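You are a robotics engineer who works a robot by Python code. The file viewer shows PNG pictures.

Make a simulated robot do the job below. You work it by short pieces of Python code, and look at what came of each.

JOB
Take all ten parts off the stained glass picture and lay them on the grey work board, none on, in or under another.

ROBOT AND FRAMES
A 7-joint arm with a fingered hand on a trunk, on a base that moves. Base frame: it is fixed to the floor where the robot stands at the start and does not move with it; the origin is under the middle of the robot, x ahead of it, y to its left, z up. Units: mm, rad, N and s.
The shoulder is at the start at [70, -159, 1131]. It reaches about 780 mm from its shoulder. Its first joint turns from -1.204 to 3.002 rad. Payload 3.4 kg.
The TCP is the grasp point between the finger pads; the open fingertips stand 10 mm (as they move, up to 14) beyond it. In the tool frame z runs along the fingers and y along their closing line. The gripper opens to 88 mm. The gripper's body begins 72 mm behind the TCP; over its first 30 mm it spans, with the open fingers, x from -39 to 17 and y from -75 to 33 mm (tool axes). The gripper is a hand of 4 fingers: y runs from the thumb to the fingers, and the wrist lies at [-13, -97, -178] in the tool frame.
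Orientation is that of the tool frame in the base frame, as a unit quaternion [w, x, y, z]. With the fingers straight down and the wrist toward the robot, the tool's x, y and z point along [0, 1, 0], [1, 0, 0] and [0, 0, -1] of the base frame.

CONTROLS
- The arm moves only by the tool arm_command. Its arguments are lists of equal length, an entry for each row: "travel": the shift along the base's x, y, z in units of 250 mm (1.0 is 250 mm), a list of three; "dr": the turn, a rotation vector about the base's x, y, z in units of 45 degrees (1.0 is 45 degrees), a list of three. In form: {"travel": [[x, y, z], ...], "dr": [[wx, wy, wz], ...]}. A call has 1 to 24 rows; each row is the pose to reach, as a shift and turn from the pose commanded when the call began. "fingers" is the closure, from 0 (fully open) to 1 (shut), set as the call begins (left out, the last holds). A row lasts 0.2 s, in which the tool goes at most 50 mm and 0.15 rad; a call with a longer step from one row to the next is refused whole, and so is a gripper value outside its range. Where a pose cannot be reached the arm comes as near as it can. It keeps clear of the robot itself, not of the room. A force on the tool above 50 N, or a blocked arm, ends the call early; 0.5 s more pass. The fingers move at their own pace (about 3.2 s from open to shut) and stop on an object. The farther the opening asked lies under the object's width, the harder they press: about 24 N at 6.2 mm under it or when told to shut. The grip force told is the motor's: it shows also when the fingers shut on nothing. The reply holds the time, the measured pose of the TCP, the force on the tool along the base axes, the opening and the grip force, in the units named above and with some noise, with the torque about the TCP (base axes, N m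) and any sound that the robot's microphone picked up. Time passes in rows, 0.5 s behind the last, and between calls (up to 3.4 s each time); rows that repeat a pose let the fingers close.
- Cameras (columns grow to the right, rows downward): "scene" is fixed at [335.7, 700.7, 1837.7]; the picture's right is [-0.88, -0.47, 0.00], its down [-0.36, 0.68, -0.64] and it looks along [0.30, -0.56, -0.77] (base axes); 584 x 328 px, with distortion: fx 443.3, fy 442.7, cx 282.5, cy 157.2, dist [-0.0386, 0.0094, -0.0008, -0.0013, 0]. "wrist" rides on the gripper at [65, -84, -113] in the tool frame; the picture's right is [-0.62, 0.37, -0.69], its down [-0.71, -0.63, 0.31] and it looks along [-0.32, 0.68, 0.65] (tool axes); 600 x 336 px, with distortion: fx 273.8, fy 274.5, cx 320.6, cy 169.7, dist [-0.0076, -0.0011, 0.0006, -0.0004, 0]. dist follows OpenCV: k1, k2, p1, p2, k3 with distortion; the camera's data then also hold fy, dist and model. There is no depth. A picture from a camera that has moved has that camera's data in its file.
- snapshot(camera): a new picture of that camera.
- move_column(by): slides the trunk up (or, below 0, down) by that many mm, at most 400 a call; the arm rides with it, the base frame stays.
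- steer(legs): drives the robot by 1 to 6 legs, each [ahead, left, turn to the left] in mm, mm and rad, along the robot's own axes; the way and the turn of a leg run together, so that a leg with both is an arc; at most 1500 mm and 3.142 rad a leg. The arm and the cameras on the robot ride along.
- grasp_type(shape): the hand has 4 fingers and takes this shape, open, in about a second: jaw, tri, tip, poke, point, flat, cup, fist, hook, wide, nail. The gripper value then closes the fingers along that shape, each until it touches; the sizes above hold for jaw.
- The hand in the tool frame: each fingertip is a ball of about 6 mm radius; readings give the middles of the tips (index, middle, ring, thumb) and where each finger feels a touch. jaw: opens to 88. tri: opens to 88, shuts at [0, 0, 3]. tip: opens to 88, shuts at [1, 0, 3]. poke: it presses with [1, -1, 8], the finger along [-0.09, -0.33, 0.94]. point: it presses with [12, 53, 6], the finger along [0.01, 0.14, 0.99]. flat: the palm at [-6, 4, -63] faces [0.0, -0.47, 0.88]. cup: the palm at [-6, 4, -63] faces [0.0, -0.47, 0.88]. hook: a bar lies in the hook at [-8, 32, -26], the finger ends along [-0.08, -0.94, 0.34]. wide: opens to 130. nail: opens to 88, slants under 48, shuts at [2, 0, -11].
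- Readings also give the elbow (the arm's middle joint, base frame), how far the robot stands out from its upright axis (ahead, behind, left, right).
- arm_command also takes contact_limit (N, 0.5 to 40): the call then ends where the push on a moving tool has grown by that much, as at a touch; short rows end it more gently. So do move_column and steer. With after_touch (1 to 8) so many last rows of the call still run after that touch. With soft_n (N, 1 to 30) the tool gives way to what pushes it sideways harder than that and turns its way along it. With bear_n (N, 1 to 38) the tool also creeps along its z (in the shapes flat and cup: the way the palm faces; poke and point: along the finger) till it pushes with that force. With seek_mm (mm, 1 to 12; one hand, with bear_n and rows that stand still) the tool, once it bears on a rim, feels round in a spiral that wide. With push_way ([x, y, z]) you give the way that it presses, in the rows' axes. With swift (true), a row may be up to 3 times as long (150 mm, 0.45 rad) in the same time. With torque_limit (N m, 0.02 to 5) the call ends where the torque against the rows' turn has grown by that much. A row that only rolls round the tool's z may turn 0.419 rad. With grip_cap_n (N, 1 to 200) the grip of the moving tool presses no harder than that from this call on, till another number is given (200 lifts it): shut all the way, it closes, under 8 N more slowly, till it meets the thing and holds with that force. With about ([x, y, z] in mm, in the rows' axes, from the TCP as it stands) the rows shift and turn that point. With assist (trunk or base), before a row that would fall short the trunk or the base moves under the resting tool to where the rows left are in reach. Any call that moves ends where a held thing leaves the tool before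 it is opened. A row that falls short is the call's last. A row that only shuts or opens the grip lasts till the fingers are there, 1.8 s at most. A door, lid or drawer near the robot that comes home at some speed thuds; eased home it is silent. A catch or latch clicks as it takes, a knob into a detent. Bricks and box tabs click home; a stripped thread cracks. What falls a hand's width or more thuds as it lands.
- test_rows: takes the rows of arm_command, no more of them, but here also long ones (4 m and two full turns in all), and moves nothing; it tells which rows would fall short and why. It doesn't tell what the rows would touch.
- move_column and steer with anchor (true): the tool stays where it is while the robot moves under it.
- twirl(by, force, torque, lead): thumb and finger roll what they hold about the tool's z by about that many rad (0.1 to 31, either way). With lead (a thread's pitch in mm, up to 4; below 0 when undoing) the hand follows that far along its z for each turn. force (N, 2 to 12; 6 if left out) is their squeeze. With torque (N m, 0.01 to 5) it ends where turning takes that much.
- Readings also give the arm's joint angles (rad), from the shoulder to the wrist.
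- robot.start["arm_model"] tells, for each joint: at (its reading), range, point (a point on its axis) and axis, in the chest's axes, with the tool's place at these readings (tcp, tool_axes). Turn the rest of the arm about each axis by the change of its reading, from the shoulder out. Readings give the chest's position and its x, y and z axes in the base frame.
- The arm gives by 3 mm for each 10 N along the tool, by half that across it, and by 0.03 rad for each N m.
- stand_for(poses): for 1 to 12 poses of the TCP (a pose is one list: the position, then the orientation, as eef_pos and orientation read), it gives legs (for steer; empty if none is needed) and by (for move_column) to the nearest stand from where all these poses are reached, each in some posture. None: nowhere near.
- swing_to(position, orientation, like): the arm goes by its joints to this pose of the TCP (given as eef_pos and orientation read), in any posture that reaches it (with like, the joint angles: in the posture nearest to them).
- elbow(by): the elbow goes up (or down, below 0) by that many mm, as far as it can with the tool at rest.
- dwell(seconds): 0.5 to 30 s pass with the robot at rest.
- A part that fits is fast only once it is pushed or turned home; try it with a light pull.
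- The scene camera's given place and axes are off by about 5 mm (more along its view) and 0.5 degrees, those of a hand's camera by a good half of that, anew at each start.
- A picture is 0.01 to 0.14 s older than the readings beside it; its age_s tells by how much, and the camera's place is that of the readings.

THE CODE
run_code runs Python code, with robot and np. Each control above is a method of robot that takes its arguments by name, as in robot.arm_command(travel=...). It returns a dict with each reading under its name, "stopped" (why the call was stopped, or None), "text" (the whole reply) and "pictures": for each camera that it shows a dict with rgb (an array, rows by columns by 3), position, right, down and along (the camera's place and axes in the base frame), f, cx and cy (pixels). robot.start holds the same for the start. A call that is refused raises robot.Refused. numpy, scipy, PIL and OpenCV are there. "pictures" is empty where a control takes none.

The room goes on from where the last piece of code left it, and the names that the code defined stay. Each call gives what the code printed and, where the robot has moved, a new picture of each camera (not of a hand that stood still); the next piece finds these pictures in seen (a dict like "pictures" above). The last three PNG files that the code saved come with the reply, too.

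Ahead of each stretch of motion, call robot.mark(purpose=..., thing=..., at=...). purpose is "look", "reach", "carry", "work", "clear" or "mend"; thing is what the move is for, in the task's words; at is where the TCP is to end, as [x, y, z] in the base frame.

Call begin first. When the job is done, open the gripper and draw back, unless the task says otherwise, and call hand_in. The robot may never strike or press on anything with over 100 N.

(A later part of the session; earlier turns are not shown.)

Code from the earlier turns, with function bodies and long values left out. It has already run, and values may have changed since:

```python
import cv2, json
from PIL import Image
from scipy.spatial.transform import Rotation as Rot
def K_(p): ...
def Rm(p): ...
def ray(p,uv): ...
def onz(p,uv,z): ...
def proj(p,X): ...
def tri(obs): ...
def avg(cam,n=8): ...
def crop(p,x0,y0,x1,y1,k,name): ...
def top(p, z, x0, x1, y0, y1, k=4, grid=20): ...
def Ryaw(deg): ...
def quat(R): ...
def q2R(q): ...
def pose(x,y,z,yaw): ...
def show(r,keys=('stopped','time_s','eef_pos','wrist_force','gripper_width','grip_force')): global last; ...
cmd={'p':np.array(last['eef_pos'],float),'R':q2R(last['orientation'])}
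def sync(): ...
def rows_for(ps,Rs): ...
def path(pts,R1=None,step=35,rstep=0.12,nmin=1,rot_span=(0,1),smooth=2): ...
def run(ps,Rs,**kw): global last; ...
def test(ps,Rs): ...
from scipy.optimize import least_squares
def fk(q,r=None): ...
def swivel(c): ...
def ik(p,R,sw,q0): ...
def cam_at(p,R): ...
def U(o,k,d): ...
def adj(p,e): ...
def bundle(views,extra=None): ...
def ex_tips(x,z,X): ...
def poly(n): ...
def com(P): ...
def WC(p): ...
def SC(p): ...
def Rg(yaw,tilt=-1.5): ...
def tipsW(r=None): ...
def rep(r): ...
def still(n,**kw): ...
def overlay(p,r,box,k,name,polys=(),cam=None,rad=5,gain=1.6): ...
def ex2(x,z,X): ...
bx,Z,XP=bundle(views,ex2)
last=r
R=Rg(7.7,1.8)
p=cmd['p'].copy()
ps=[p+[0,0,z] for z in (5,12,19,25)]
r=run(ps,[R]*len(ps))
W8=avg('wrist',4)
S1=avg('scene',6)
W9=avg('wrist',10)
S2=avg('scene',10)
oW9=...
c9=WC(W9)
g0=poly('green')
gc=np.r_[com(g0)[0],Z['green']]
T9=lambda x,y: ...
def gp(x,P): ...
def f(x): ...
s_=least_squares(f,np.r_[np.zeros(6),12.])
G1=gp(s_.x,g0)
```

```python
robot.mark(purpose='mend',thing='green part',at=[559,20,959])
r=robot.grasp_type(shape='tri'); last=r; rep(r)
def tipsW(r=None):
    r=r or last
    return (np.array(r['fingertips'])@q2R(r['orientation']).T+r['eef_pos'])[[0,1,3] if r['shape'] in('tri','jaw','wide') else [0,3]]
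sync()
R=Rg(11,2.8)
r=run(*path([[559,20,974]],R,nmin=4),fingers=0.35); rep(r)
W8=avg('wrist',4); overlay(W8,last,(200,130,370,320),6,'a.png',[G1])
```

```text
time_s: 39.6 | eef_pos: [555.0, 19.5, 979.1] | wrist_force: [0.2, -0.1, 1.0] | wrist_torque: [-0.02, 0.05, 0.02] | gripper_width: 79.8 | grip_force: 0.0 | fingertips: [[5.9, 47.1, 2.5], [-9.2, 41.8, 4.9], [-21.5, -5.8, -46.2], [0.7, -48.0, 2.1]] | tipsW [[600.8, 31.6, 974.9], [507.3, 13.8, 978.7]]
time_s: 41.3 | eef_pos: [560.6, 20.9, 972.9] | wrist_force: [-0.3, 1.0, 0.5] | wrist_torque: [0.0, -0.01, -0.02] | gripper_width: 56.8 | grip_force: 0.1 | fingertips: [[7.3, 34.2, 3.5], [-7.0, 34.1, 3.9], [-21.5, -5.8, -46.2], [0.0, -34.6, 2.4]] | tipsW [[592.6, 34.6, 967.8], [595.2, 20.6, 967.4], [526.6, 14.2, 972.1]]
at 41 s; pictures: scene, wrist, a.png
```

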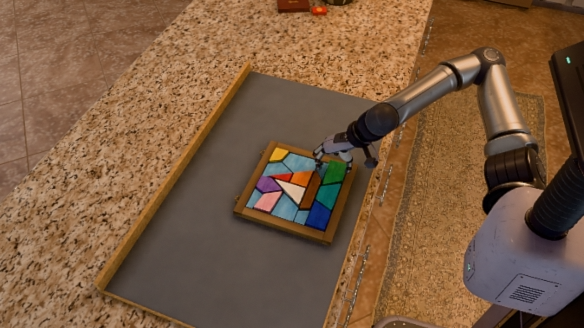

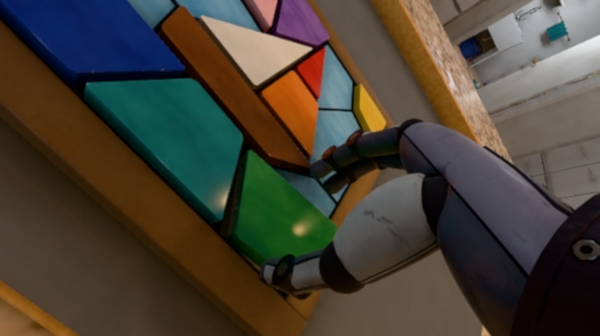

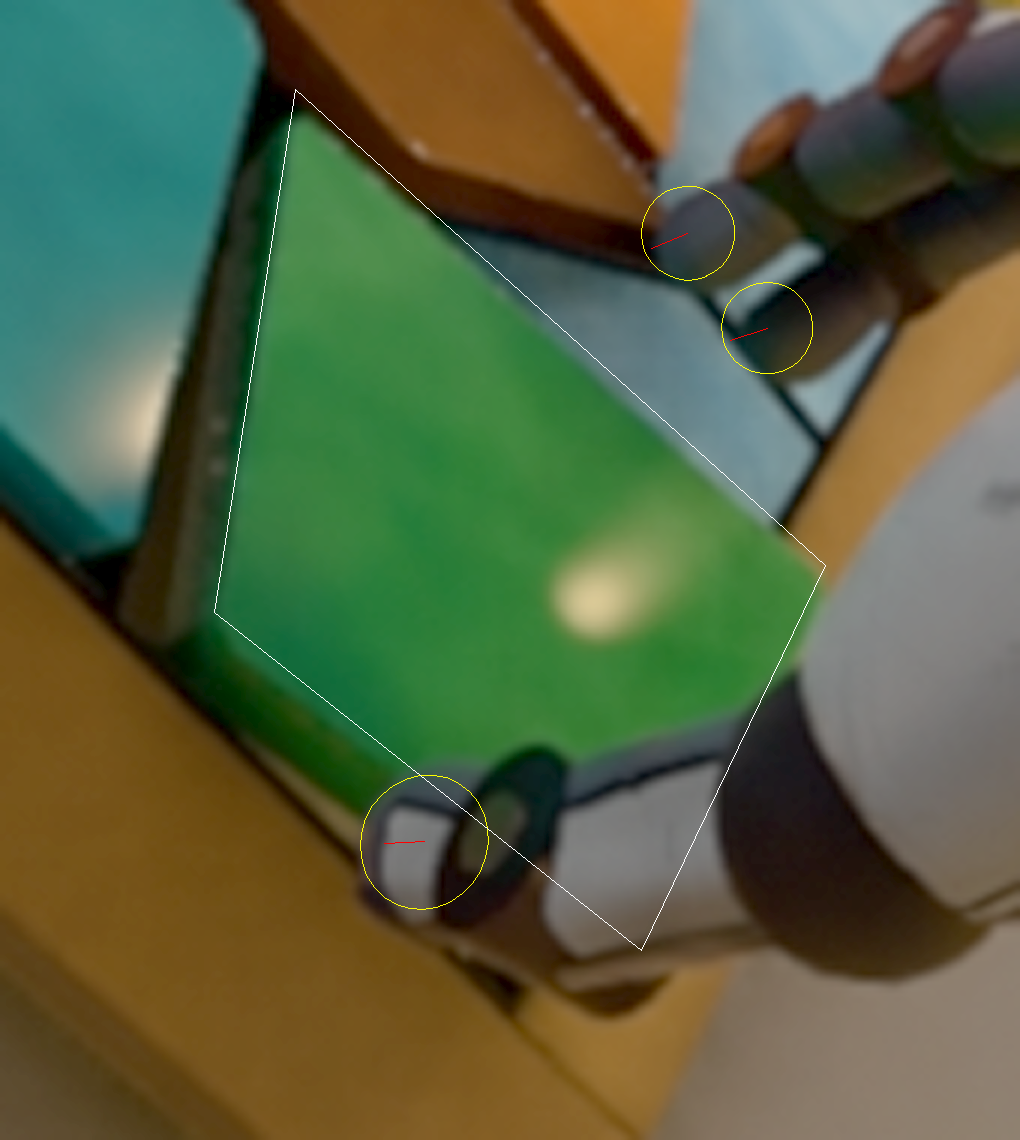

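```python
cmd['p']=np.array(last['eef_pos'],float)
ps=[[558.3,19.7,z] for z in (969,965,962.5,961,959.5,958.7)]
r=run(ps,[R]*len(ps),contact_limit=2.5); rep(r)
if r['eef_pos'][2]<961:
    r=still(5,fingers=1.0,grip_cap_n=8); rep(r)
W8=avg('wrist',4); overlay(W8,last,(200,130,370,320),6,'a.png',[G1])
```

```text
time_s: 42.9 | eef_pos: [556.6, 20.7, 960.3] | wrist_force: [-0.8, -0.4, 0.6] | wrist_torque: [-0.02, 0.03, 0.0] | gripper_width: 58.7 | grip_force: 0.0 | fingertips: [[7.2, 35.2, 2.9], [-7.0, 34.1, 3.9], [-21.5, -5.8, -46.2], [0.0, -34.6, 2.4]] | touch: [-, [-11.1, 34.6, 10.0], -, -] | tipsW [[589.6, 34.5, 955.7], [591.2, 20.4, 954.8], [522.6, 14.0, 959.5]]
time_s: 45.3 | eef_pos: [557.1, 20.6, 959.9] | wrist_force: [2.3, 0.0, 0.4] | mean force: [0.89, 0.07, 0.62] | wrist_torque: [0.01, -0.06, -0.01] | gripper_width: 39.7 | grip_force: 8.0 | fingertips: [[6.7, 22.7, 3.2], [-6.8, 22.9, 3.1], [-20.7, -4.9, -53.5], [-0.1, -30.6, 3.2]] | touch: [[7.6, 19.8, 3.8], [-5.8, 19.0, 4.9], -, [0.2, -27.3, 2.0]] | tipsW [[577.9, 31.5, 955.7], [580.7, 18.3, 955.8], [527.0, 14.6, 958.0]]
at 45 s; pictures: scene, wrist, a.png
```

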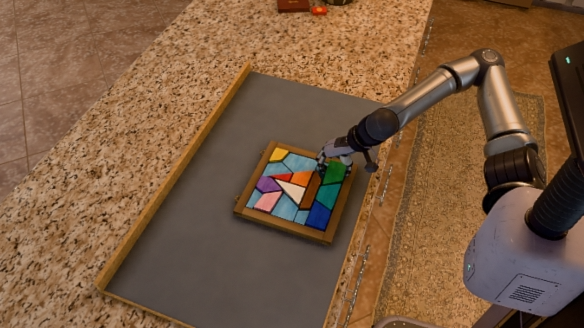

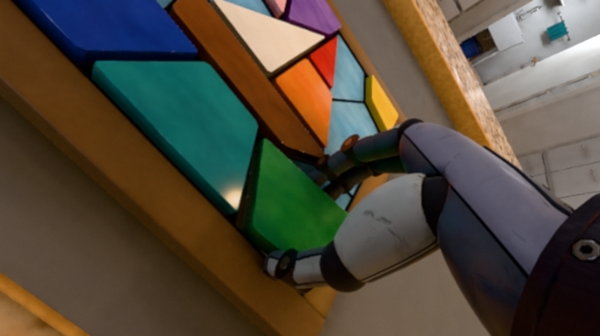

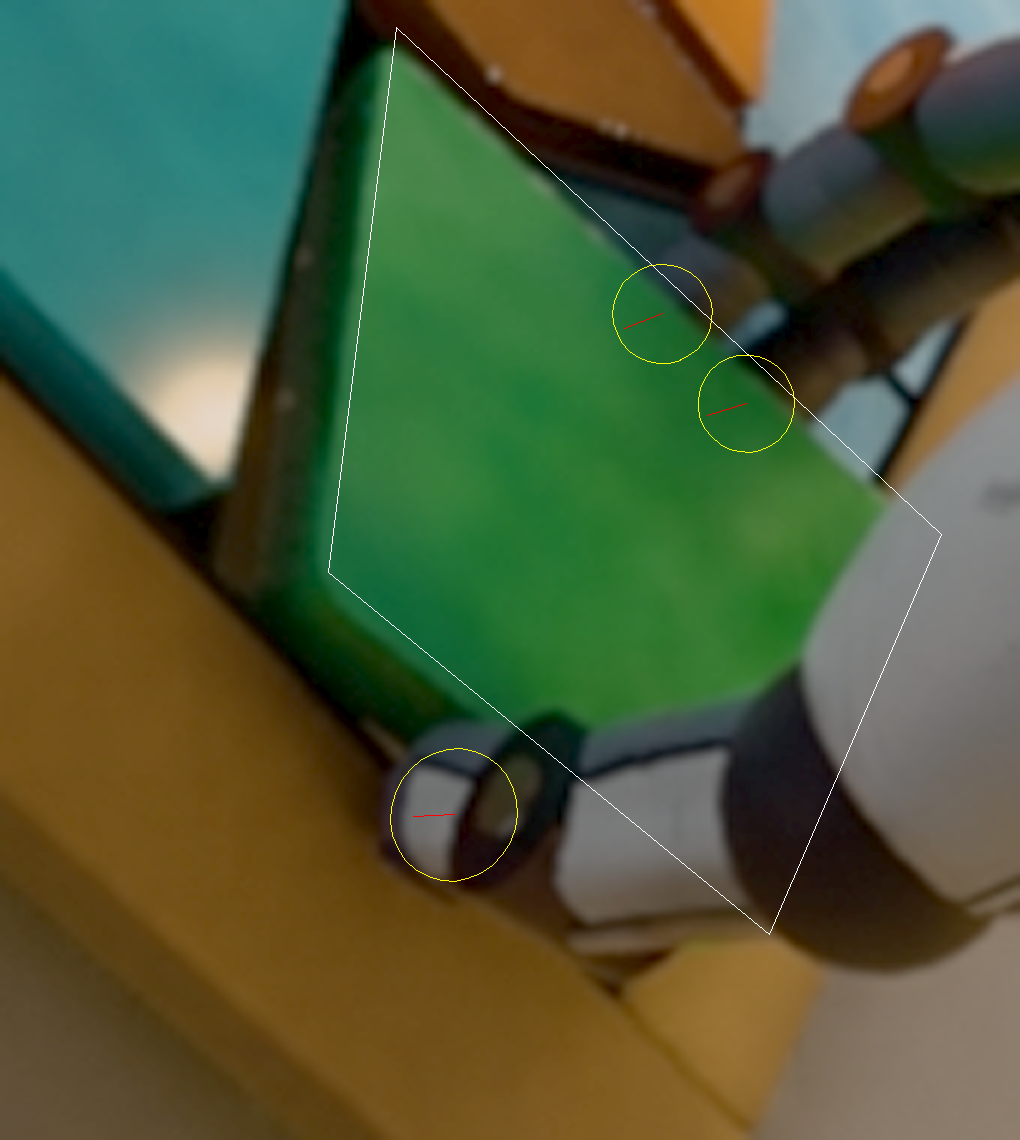

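```python
robot.mark(purpose='carry',thing='green part',at=[572,-205,945])
p=cmd['p'].copy()
ps=[p+[0.5,0,z] for z in (3,9,17)]
c0=cmd['p']; cmd['p']=ps[-1]
ps2,Rs2=path([[p[0],p[1],990],[572,-205,985],[572,-205,957]],Rg(8,2.8),step=32); cmd['p']=c0
r=run(ps+ps2,[R]*3+Rs2); rep(r)
W8=avg('wrist',3); overlay(W8,last,(200,100,370,320),5,'a.png',[])
```

```text
time_s: 48.8 | eef_pos: [570.0, -206.2, 957.0] | wrist_force: [-0.1, 0.2, 0.9] | wrist_torque: [0.04, 0.01, -0.01] | gripper_width: 22.6 | grip_force: 7.7 | fingertips: [[7.6, 11.0, 1.1], [-7.3, 10.2, 2.1], [-21.5, -3.3, -56.3], [1.5, -15.6, 1.0]] | touch: [[7.1, 11.6, 9.3], -, -, -] | stopped in row 14: the held thing left the tool; the commanded pose is now the measured one | tipsW [[579.8, -197.2, 955.3], [581.0, -212.1, 954.5], [554.3, -206.9, 956.7]]
at 50 s; pictures: scene, wrist, a.png
```

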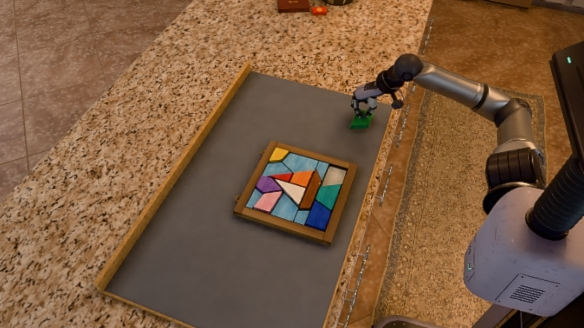

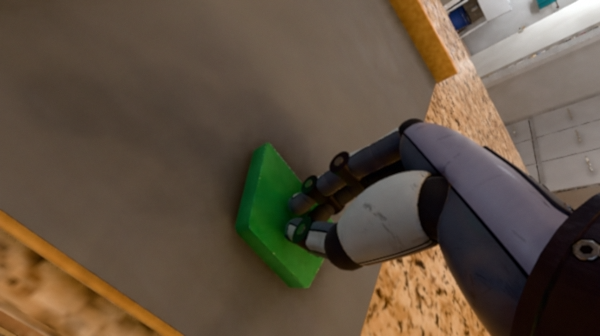

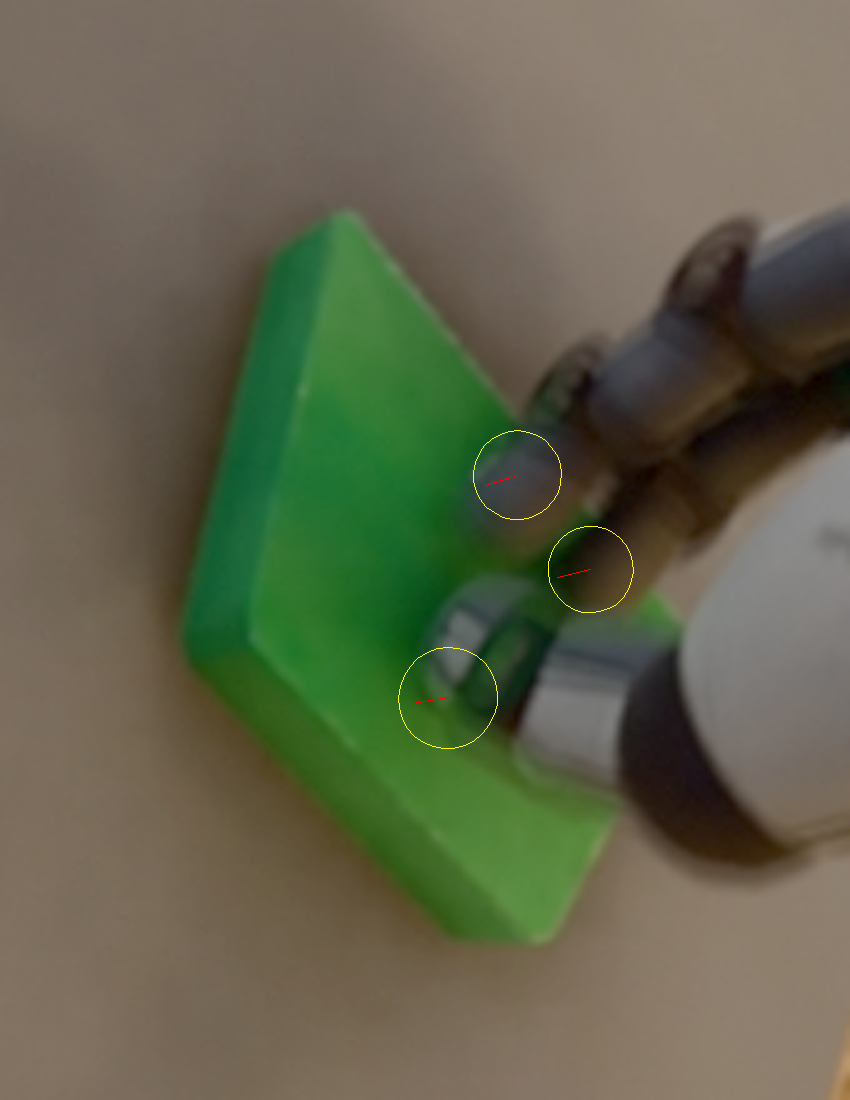

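```python
print(len(ps+ps2),np.array(ps2).round())
for i in range(6): robot.snapshot(camera='scene')
W10=avg('wrist',8); overlay(W10,None,(210,125,370,305),7,'a.png',[],gain=1.8)
S3=avg('scene',10); overlay(S3,None,(300,95,390,200),11,'b.png',[],cam=SC,gain=1.5)
```

```text
14 [[ 559.   16.  988.]
 [ 560.   -3.  989.]
 [ 561.  -27.  989.]
 [ 563.  -54.  988.]
 [ 565.  -83.  988.]
 [ 566. -113.  987.]
 [ 568. -142.  986.]
 [ 570. -169.  986.]
 [ 571. -192.  984.]
 [ 572. -205.  971.]
 [ 572. -205.  957.]]
at 50 s; pictures: a.png, b.png
```

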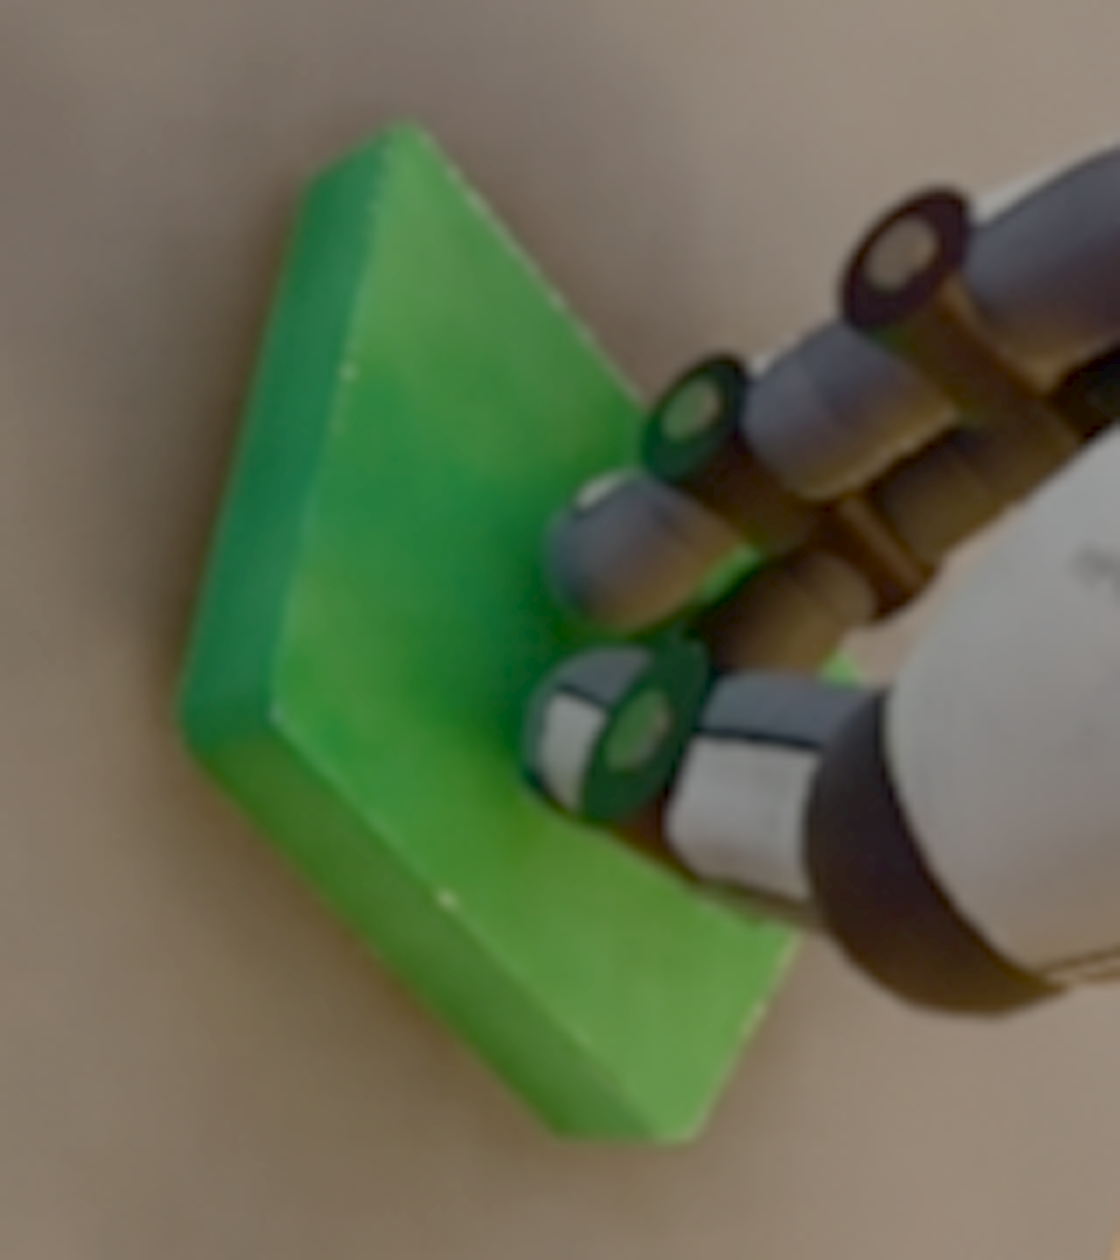

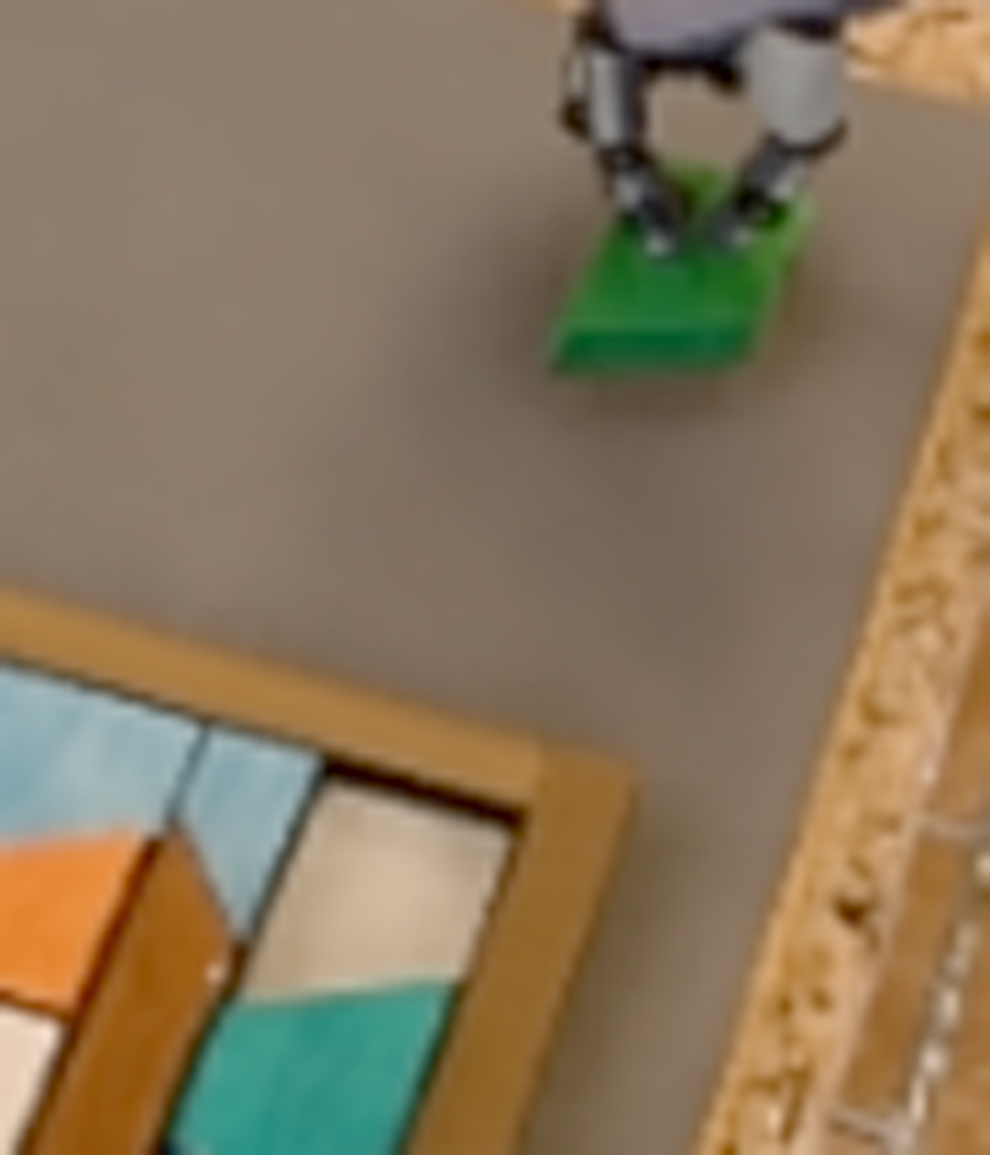

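```python
c=WC(W10); T=lambda x,y:np.array([x,y])/7-.5+[210,125]; Ts=lambda x,y:np.array([x,y])/11-.5+[300,95]
def f(x):
    t=gp(x,g0); b=gp(x,g0-[0,0,x[6]])
    u=proj(c,t); v=proj(c,b); s=proj(SC(S3),t)
    d=u[2]-u[1]; d/=np.linalg.norm(d); e=T(850,662)-u[1]
    return np.r_[u[0]-T(272,715),u[1]-T(405,108),u[3]-T(685,1160),v[0]-T(178,735),v[1]-T(312,175),v[3]-T(565,1150),d[0]*e[1]-d[1]*e[0],2*(s[1]-Ts(555,330)),2*(s[0]-Ts(768,325)),2*(s[3]-Ts(818,195))]
s_=least_squares(f,np.r_[10,-228,-8,np.zeros(3),14.]); print(s_.x[:3]+gc,np.degrees(s_.x[3:6]),s_.x[6],s_.fun)
print(last['text'])
```

```text
[ 571.8  -206.99  946.67] [ 0.42  0.22 -3.42] 15.242605048894843 [-0.29 -0.14  0.33  0.64 -0.02 -0.23 -1.03  0.48  0.17 -0.73  0.45  0.34 -0.05  0.73  0.11 -1.8  -1.16 -0.53 -0.11]
time_s: 48.8
eef_pos: [570.0, -206.2, 957.0]
orientation: [-0.013, 0.657, 0.754, -0.02]
wrist_force: [-0.1, 0.2, 0.9]
wrist_torque: [0.04, 0.01, -0.01]
gripper_width: 22.6
grip_force: 7.7
shape: tri
fingertips: [[7.6, 11.0, 1.1], [-7.3, 10.2, 2.1], [-21.5, -3.3, -56.3], [1.5, -15.6, 1.0]]
touch: [[7.1, 11.6, 9.3], -, -, -]
joint angles: [2.525, 1.929, 0.874, 1.939, -1.862, -1.29, 0.145]
elbow: [209.7, -282.2, 1055.4]
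joints allow a turn about the tool's z of: [4.014, -2.967]
trunk travel left (down, up): [-753.0, 87.0]
robot x, y, heading: [84.4, 133.2, 0.194]
stands out: [457.0, 260.0, 262.0, 503.0]
chest position: [84.9, 129.2, 1131.4]
chest axes: [[0.9804, 0.1971, 0.0001], [-0.1971, 0.9804, 0.0018], [0.0002, -0.0018, 1.0]]
stopped in row 14: the held thing left the tool; the commanded pose is now the measured one
at 50 s; pictures: none, as the robot has not moved
```

```python
ZB=931.7; ZT=954.5
sync()
robot.mark(purpose='clear',thing='green part',at=[590,-172,992])
r=run(*path([[570,-206,980],[590,-172,992]],Rg(6,2),step=25))
robot.mark(purpose='reach',thing='yellow part',at=[713.7,33.4,946])
r=robot.grasp_type(shape='nail'); last=r
r=run(*path([[713.7,33.4,990],[713.7,33.4,962]],Rg(-0.5,0),step=35),fingers=0.52); rep(r); print(r['elbow'])
W8=avg('wrist',4); overlay(W8,last,(230,110,380,300),6,'a.png',['yellow'])
def topv(p,z,cx,cy,h=50,k=9,polys=(),name='b.png',r=None,cam=None):
    x0,x1,y0,y1=cx-h,cx+h,cy-h,cy+h
    im=top((cam or WC)(p),z,x0,x1,y0,y1,k,10); im=(255*(im/255.)**(1/1.5)).astype(np.uint8)
    T=lambda X:np.c_[(y1-X[:,1])*k,(x1-X[:,0])*k].astype(np.int32)
    for P_ in polys: cv2.polylines(im,[T(poly(P_) if isinstance(P_,str) else P_)],True,(255,255,255),1)
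    if r is not None:
        for u in T(tipsW(r)): cv2.circle(im,(int(u[0]),int(u[1])),int(6*k),(255,255,0),1)
    Image.fromarray(im).save(name)
topv(W8,ZT,710,40,polys=['yellow'],r=last)
```

```text
time_s: 54.8 | eef_pos: [713.1, 34.9, 961.5] | wrist_force: [0.1, -0.7, -0.5] | wrist_torque: [0.01, 0.02, -0.03] | gripper_width: 43.6 | grip_force: 0.1 | fingertips: [[1.3, 27.1, -12.0], [-7.5, -3.5, -39.1], [-21.7, -6.6, -46.4], [-0.6, -27.3, -11.8]] | tipsW [[740.2, 36.1, 973.4], [685.8, 34.3, 973.4]]
[400.0, -158.1, 1227.4]
at 55 s; pictures: scene, wrist, a.png, b.png
```

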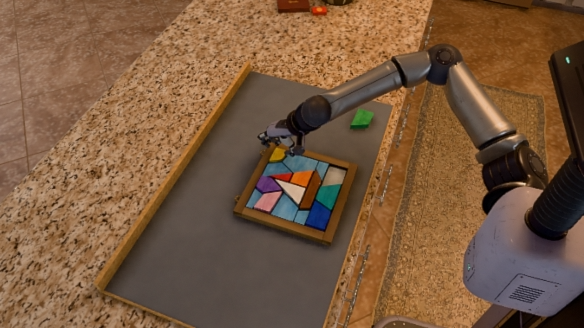

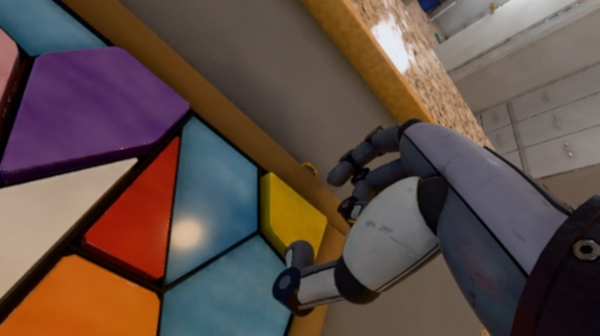

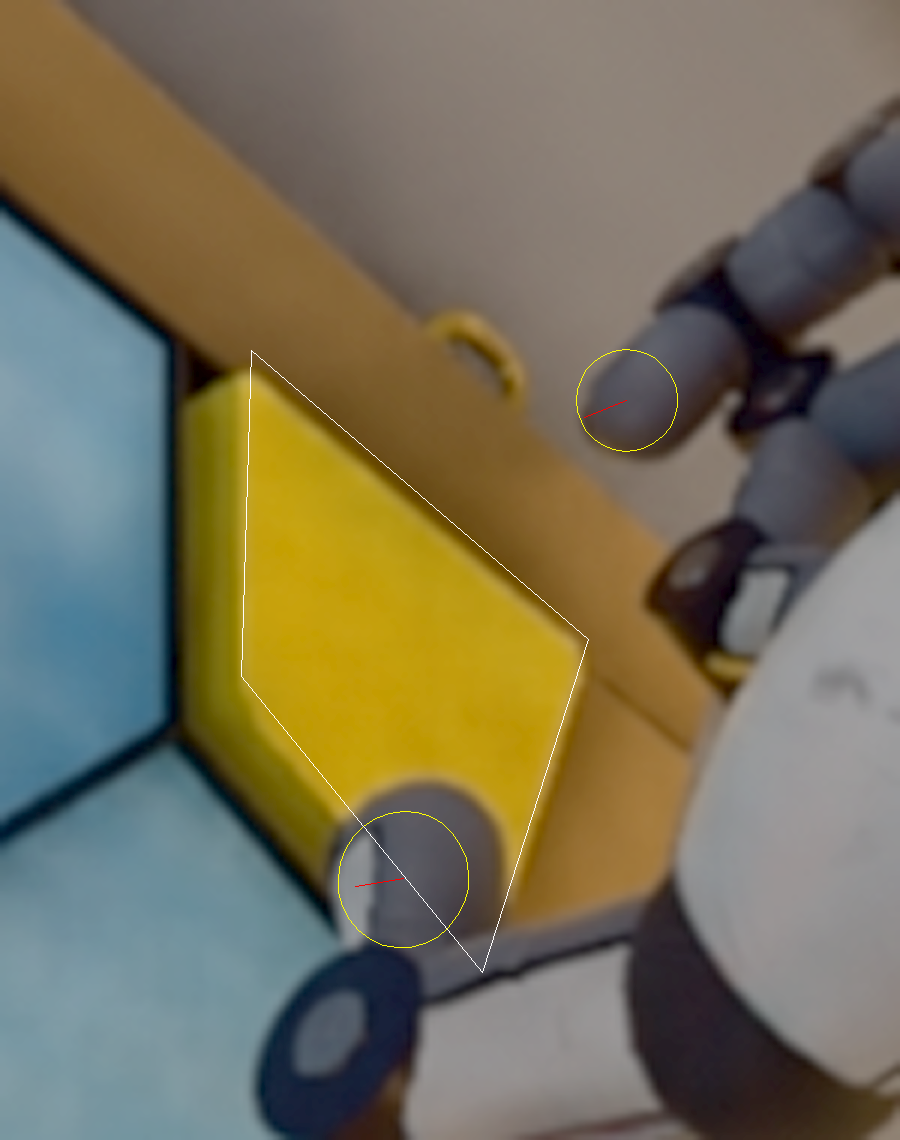

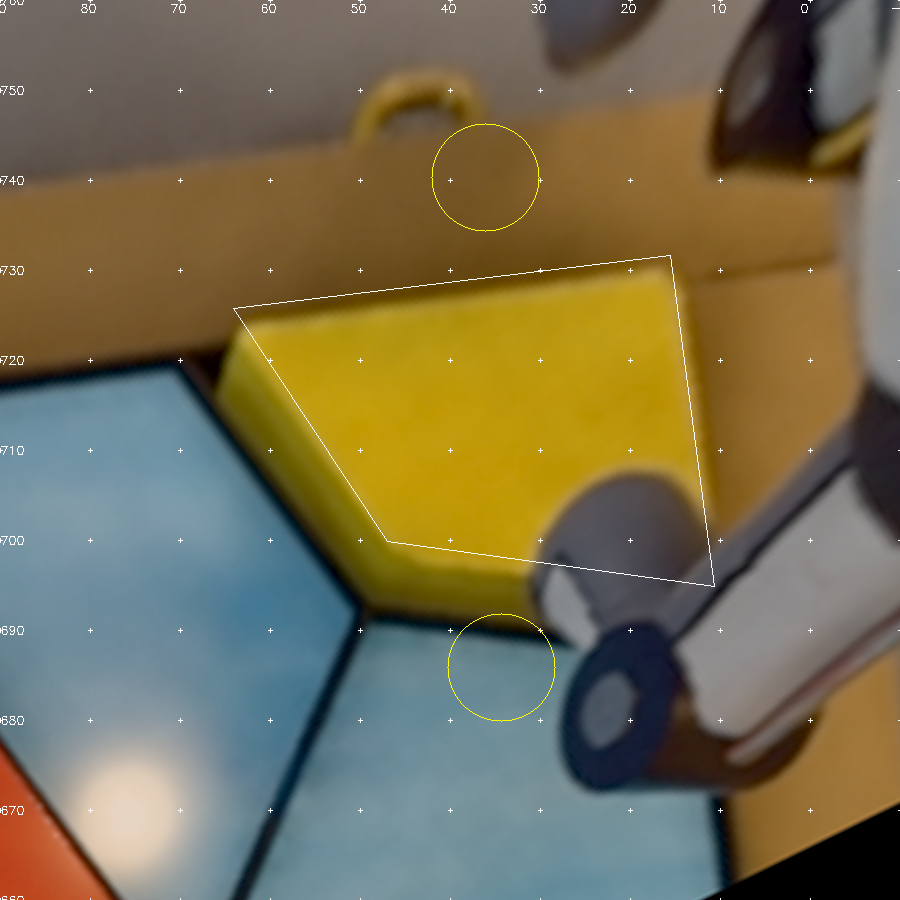

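```python
WY=W8
R=cmd['R']
ps=[[712.5,31.8,z] for z in (957,952.5,949.5,947.5,946,944.5,943,941.5,940,938.5)]
r=run(ps,[R]*len(ps),contact_limit=3); rep(r)
W8=avg('wrist',4); overlay(W8,last,(230,110,380,300),6,'a.png',['yellow'])
topv(W8,ZT,710,40,polys=['yellow'],r=last)
```

```text
time_s: 57.1 | eef_pos: [714.8, 33.3, 944.9] | wrist_force: [0.5, -0.4, 2.5] | wrist_torque: [0.03, -0.05, -0.01] | gripper_width: 42.7 | grip_force: 0.0 | fingertips: [[-0.1, 25.4, -10.9], [-7.5, -3.5, -39.1], [-21.7, -6.6, -46.4], [-0.6, -27.3, -11.8]] | touch: [[3.0, 25.2, -3.9], -, -, -] | stopped in row 9: the force on the tool changed by as much as was asked; the commanded pose now lies on the row's line, as far along as the tool got | tipsW [[740.2, 33.1, 955.8], [687.5, 32.7, 956.7]]
at 57 s; pictures: scene, wrist, a.png, b.png
```

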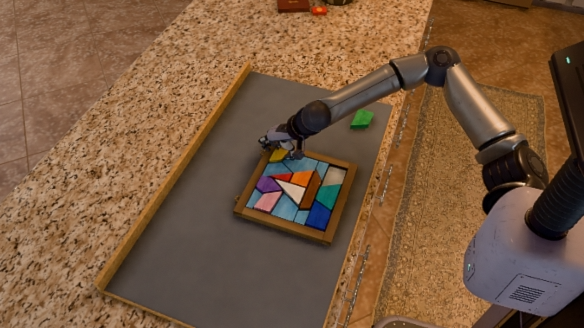

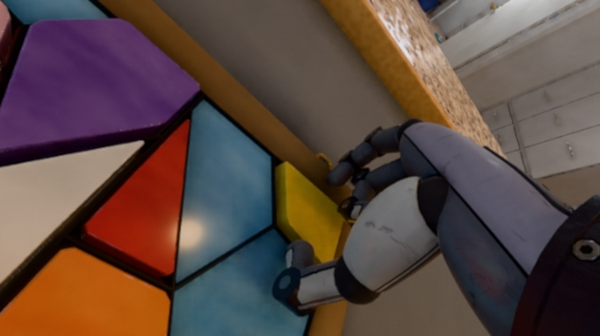

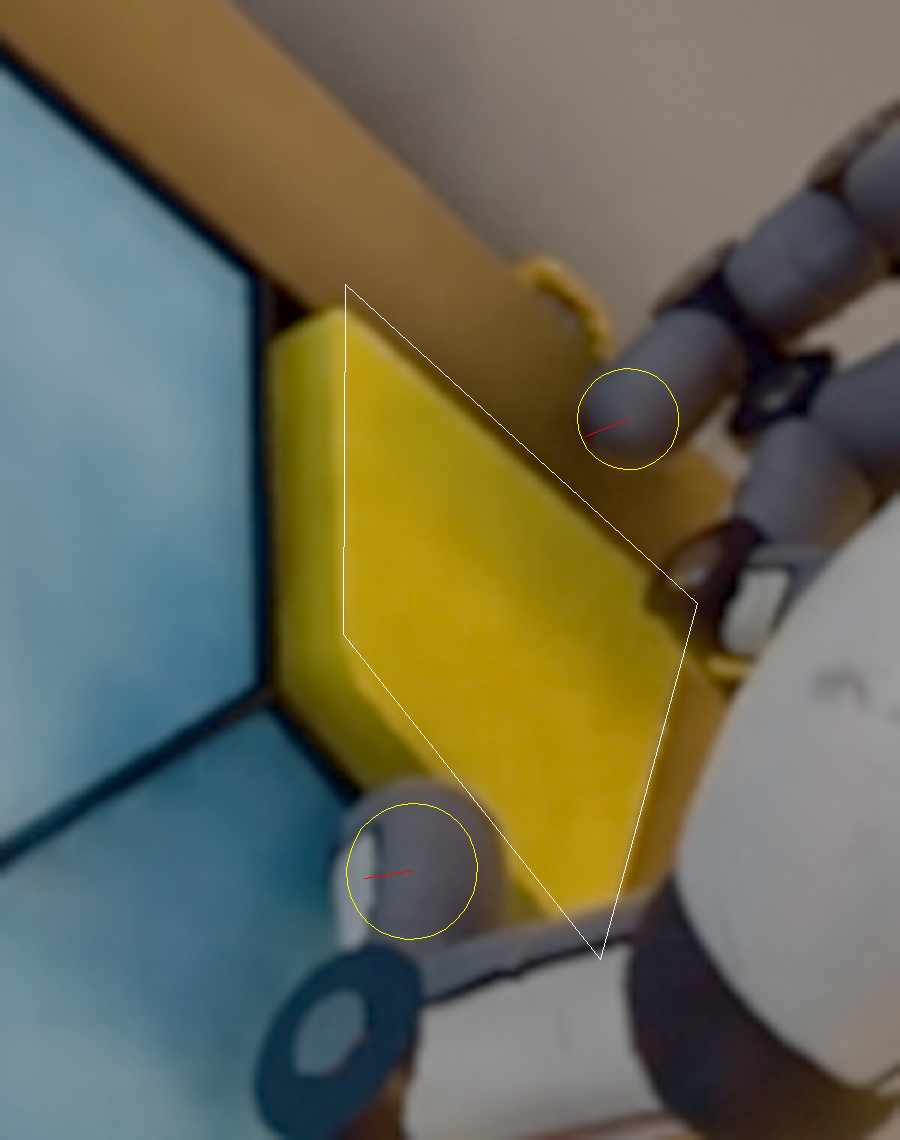

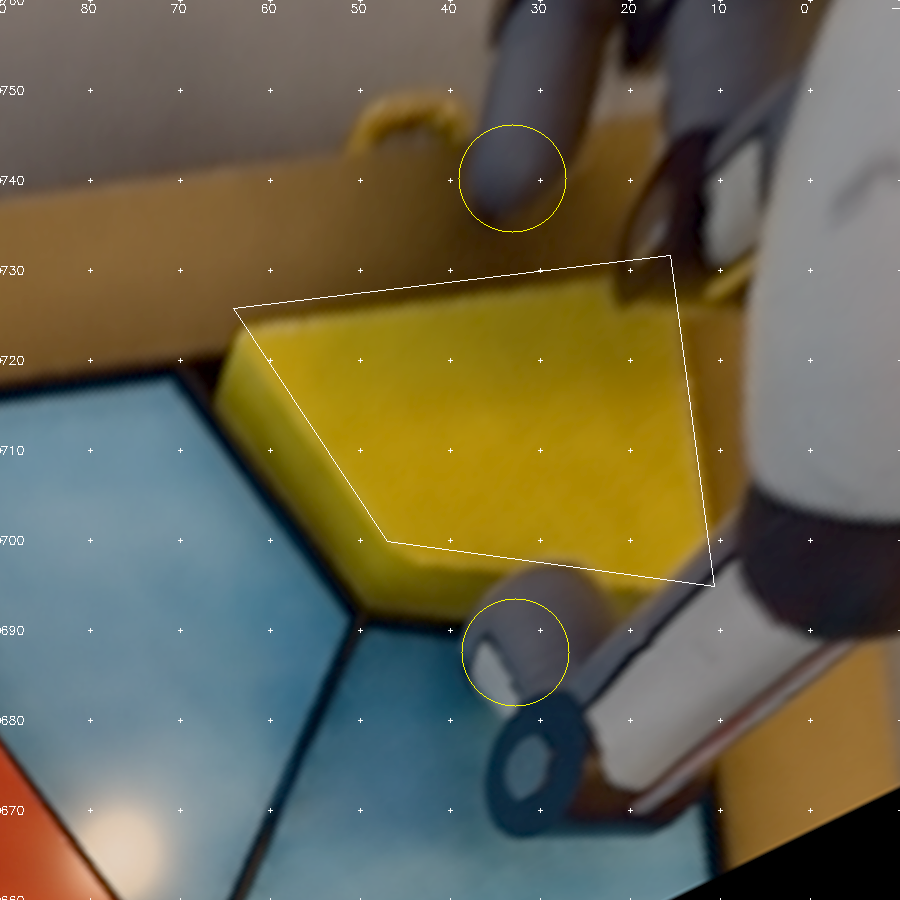

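```python
cmd['R']=R; p=cmd['p'].copy()
ps=[p+d for d in ([-0.8,0,-0.6],[-1.6,0,-1.2],[-2,0,-1.8],[-2,0,-1.8],[-2,0,-1.8],[-2,0,-1.8])]
Rs=[Rg(-0.5,t) for t in (-0.7,-1.3,-1.8,-1.8,-1.8,-1.8)]
r=run(ps,Rs,fingers=1.0,grip_cap_n=5); rep(r)
W8=avg('wrist',3); overlay(W8,last,(230,110,380,300),6,'a.png',['yellow'])
topv(W8,ZT,710,40,polys=['yellow'],r=last)
```

```text
time_s: 58.8 | eef_pos: [710.9, 32.8, 946.3] | wrist_force: [-1.5, 0.1, 4.0] | mean force: [0.26, 0.54, 3.98] | wrist_torque: [-0.01, 0.03, 0.02] | gripper_width: 26.2 | grip_force: 4.7 | fingertips: [[0.9, 18.1, -9.7], [-6.5, -2.9, -46.1], [-21.2, -5.3, -50.4], [1.2, -22.3, -11.4]] | touch: [[-0.1, 15.4, -6.9], -, -, [-1.1, -17.8, -6.6]] | tipsW [[728.8, 33.7, 956.4], [688.3, 34.0, 957.2]]
at 59 s; pictures: scene, wrist, a.png, b.png
```

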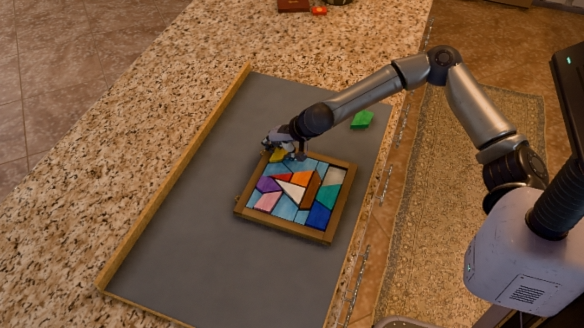

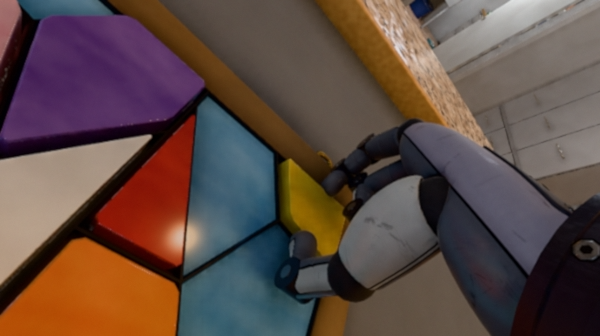

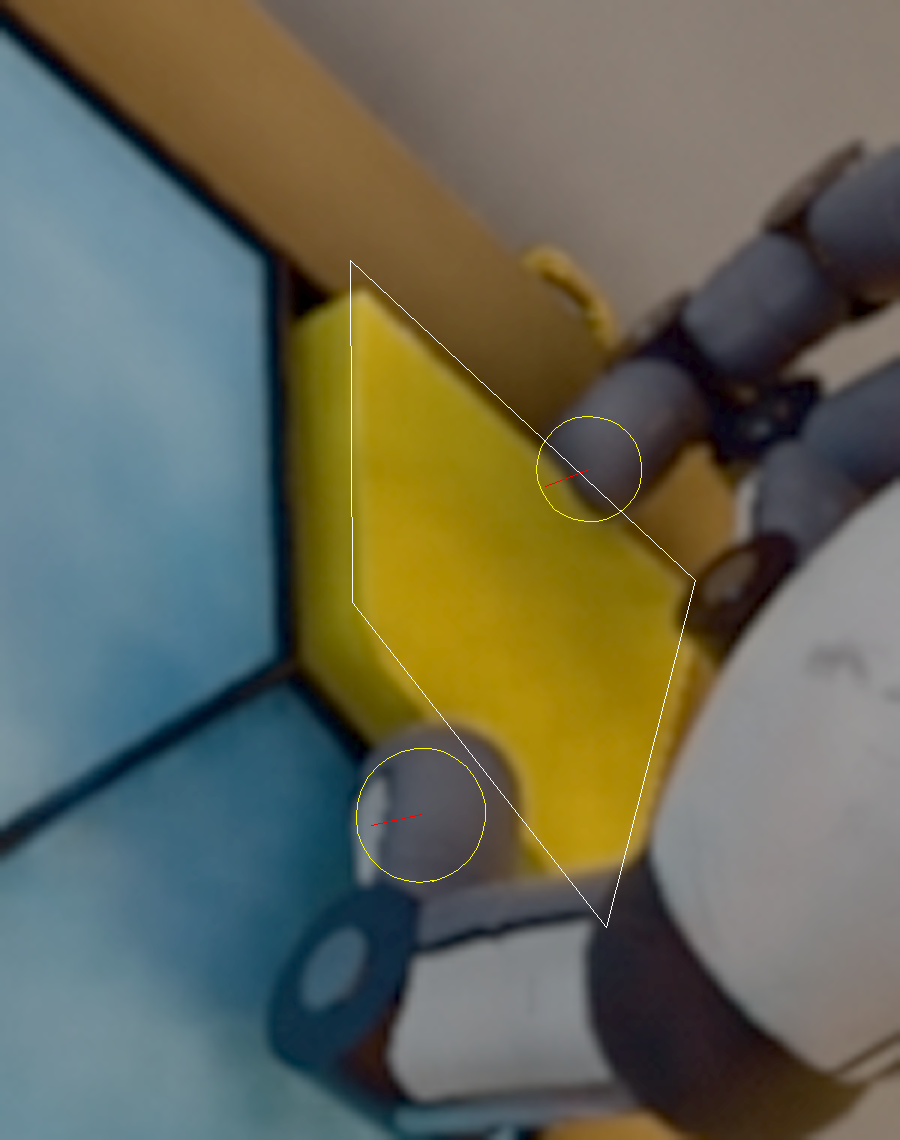

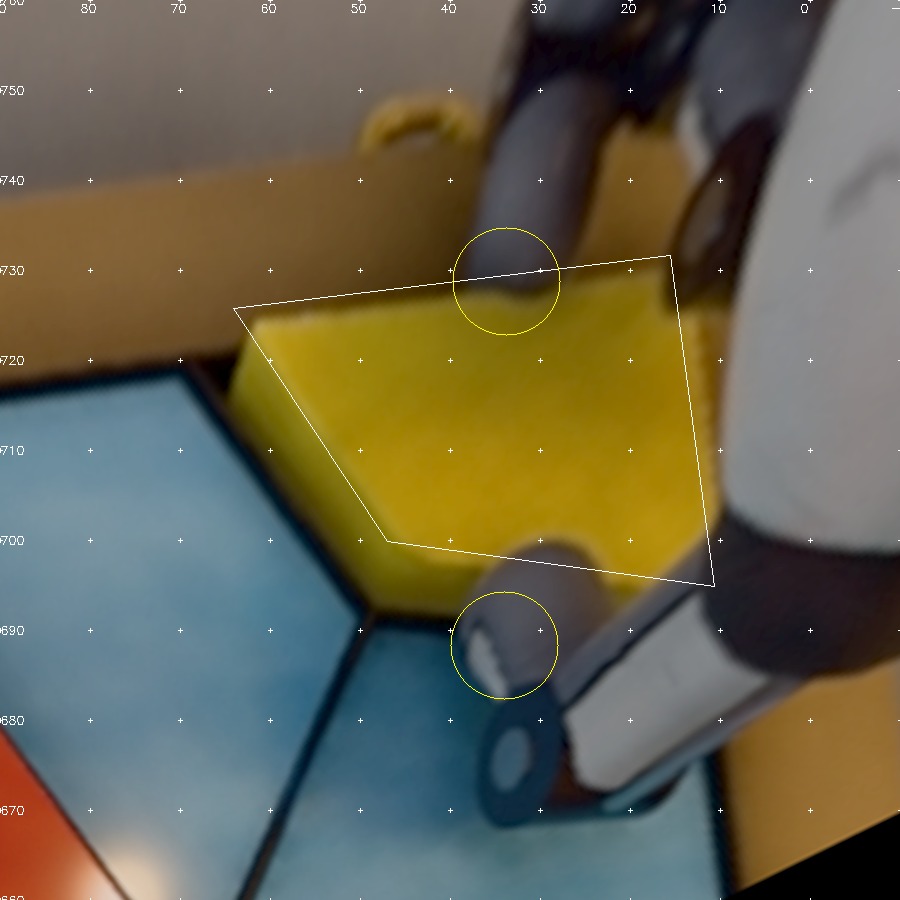

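```python
WA=W8
robot.mark(purpose='carry',thing='yellow part',at=[735,-75,939])
R=cmd['R']; p=cmd['p'].copy()
ps=[p+[0,0,6],p+[0,0,14],[714,28,965],[719,8,968],[725,-22,968],[731,-52,966],[734,-70,959],[735,-75,951],[735,-75,946]]
r=run(ps,[R]*len(ps)); rep(r)
seq=[]
for i in range(8):
    q=robot.snapshot(camera='wrist'); seq.append(q['pictures']['wrist'])
def strip(ims,box,k,name,gain=1.6):
    x0,y0,x1,y1=box
    im=np.hstack([cv2.resize(p['rgb'][y0:y1,x0:x1],None,fx=k,fy=k,interpolation=cv2.INTER_CUBIC) for p in ims])
    Image.fromarray((255*(im/255.)**(1/gain)).astype(np.uint8)).save(name)
strip([WA,seq[0],seq[-1]],(255,135,375,295),5,'a.png')
def ymask(p):
    h=cv2.cvtColor(p['rgb'],cv2.COLOR_RGB2HSV); m=(h[...,0]>20)&(h[...,0]<35)&(h[...,1]>170); m[:130]=0; m[:,:250]=0; m[:,370:]=0
    ys,xs=np.nonzero(m); return len(xs),xs.mean().round(2),ys.mean().round(2)
print([ymask(p) for p in [WA]+seq])
```

```text
time_s: 61.1 | eef_pos: [734.0, -76.7, 946.0] | wrist_force: [0.2, 0.3, 0.6] | wrist_torque: [-0.01, 0.0, -0.01] | gripper_width: 28.1 | grip_force: 2.8 | fingertips: [[1.4, 17.1, -10.8], [-6.5, -2.9, -46.1], [-20.9, -5.1, -52.7], [0.9, -23.7, -10.9]] | touch: [[0.1, 12.0, -9.3], -, -, [0.3, -17.6, -9.9]] | tipsW [[750.8, -75.3, 957.3], [710.0, -75.7, 956.2]]
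[(3787, np.float64(307.72), np.float64(206.35)), (4392, np.float64(302.92), np.float64(207.89)), (4385, np.float64(302.87), np.float64(207.88)), (4398, np.float64(302.81), np.float64(207.94)), (4380, np.float64(302.86), np.float64(207.83)), (4389, np.float64(302.92), np.float64(207.94)), (4420, np.float64(302.99), np.float64(208.02)), (4408, np.float64(302.99), np.float64(208.07)), (4401, np.float64(302.96), np.float64(208.01))]
at 61 s; pictures: scene, wrist, a.png
```

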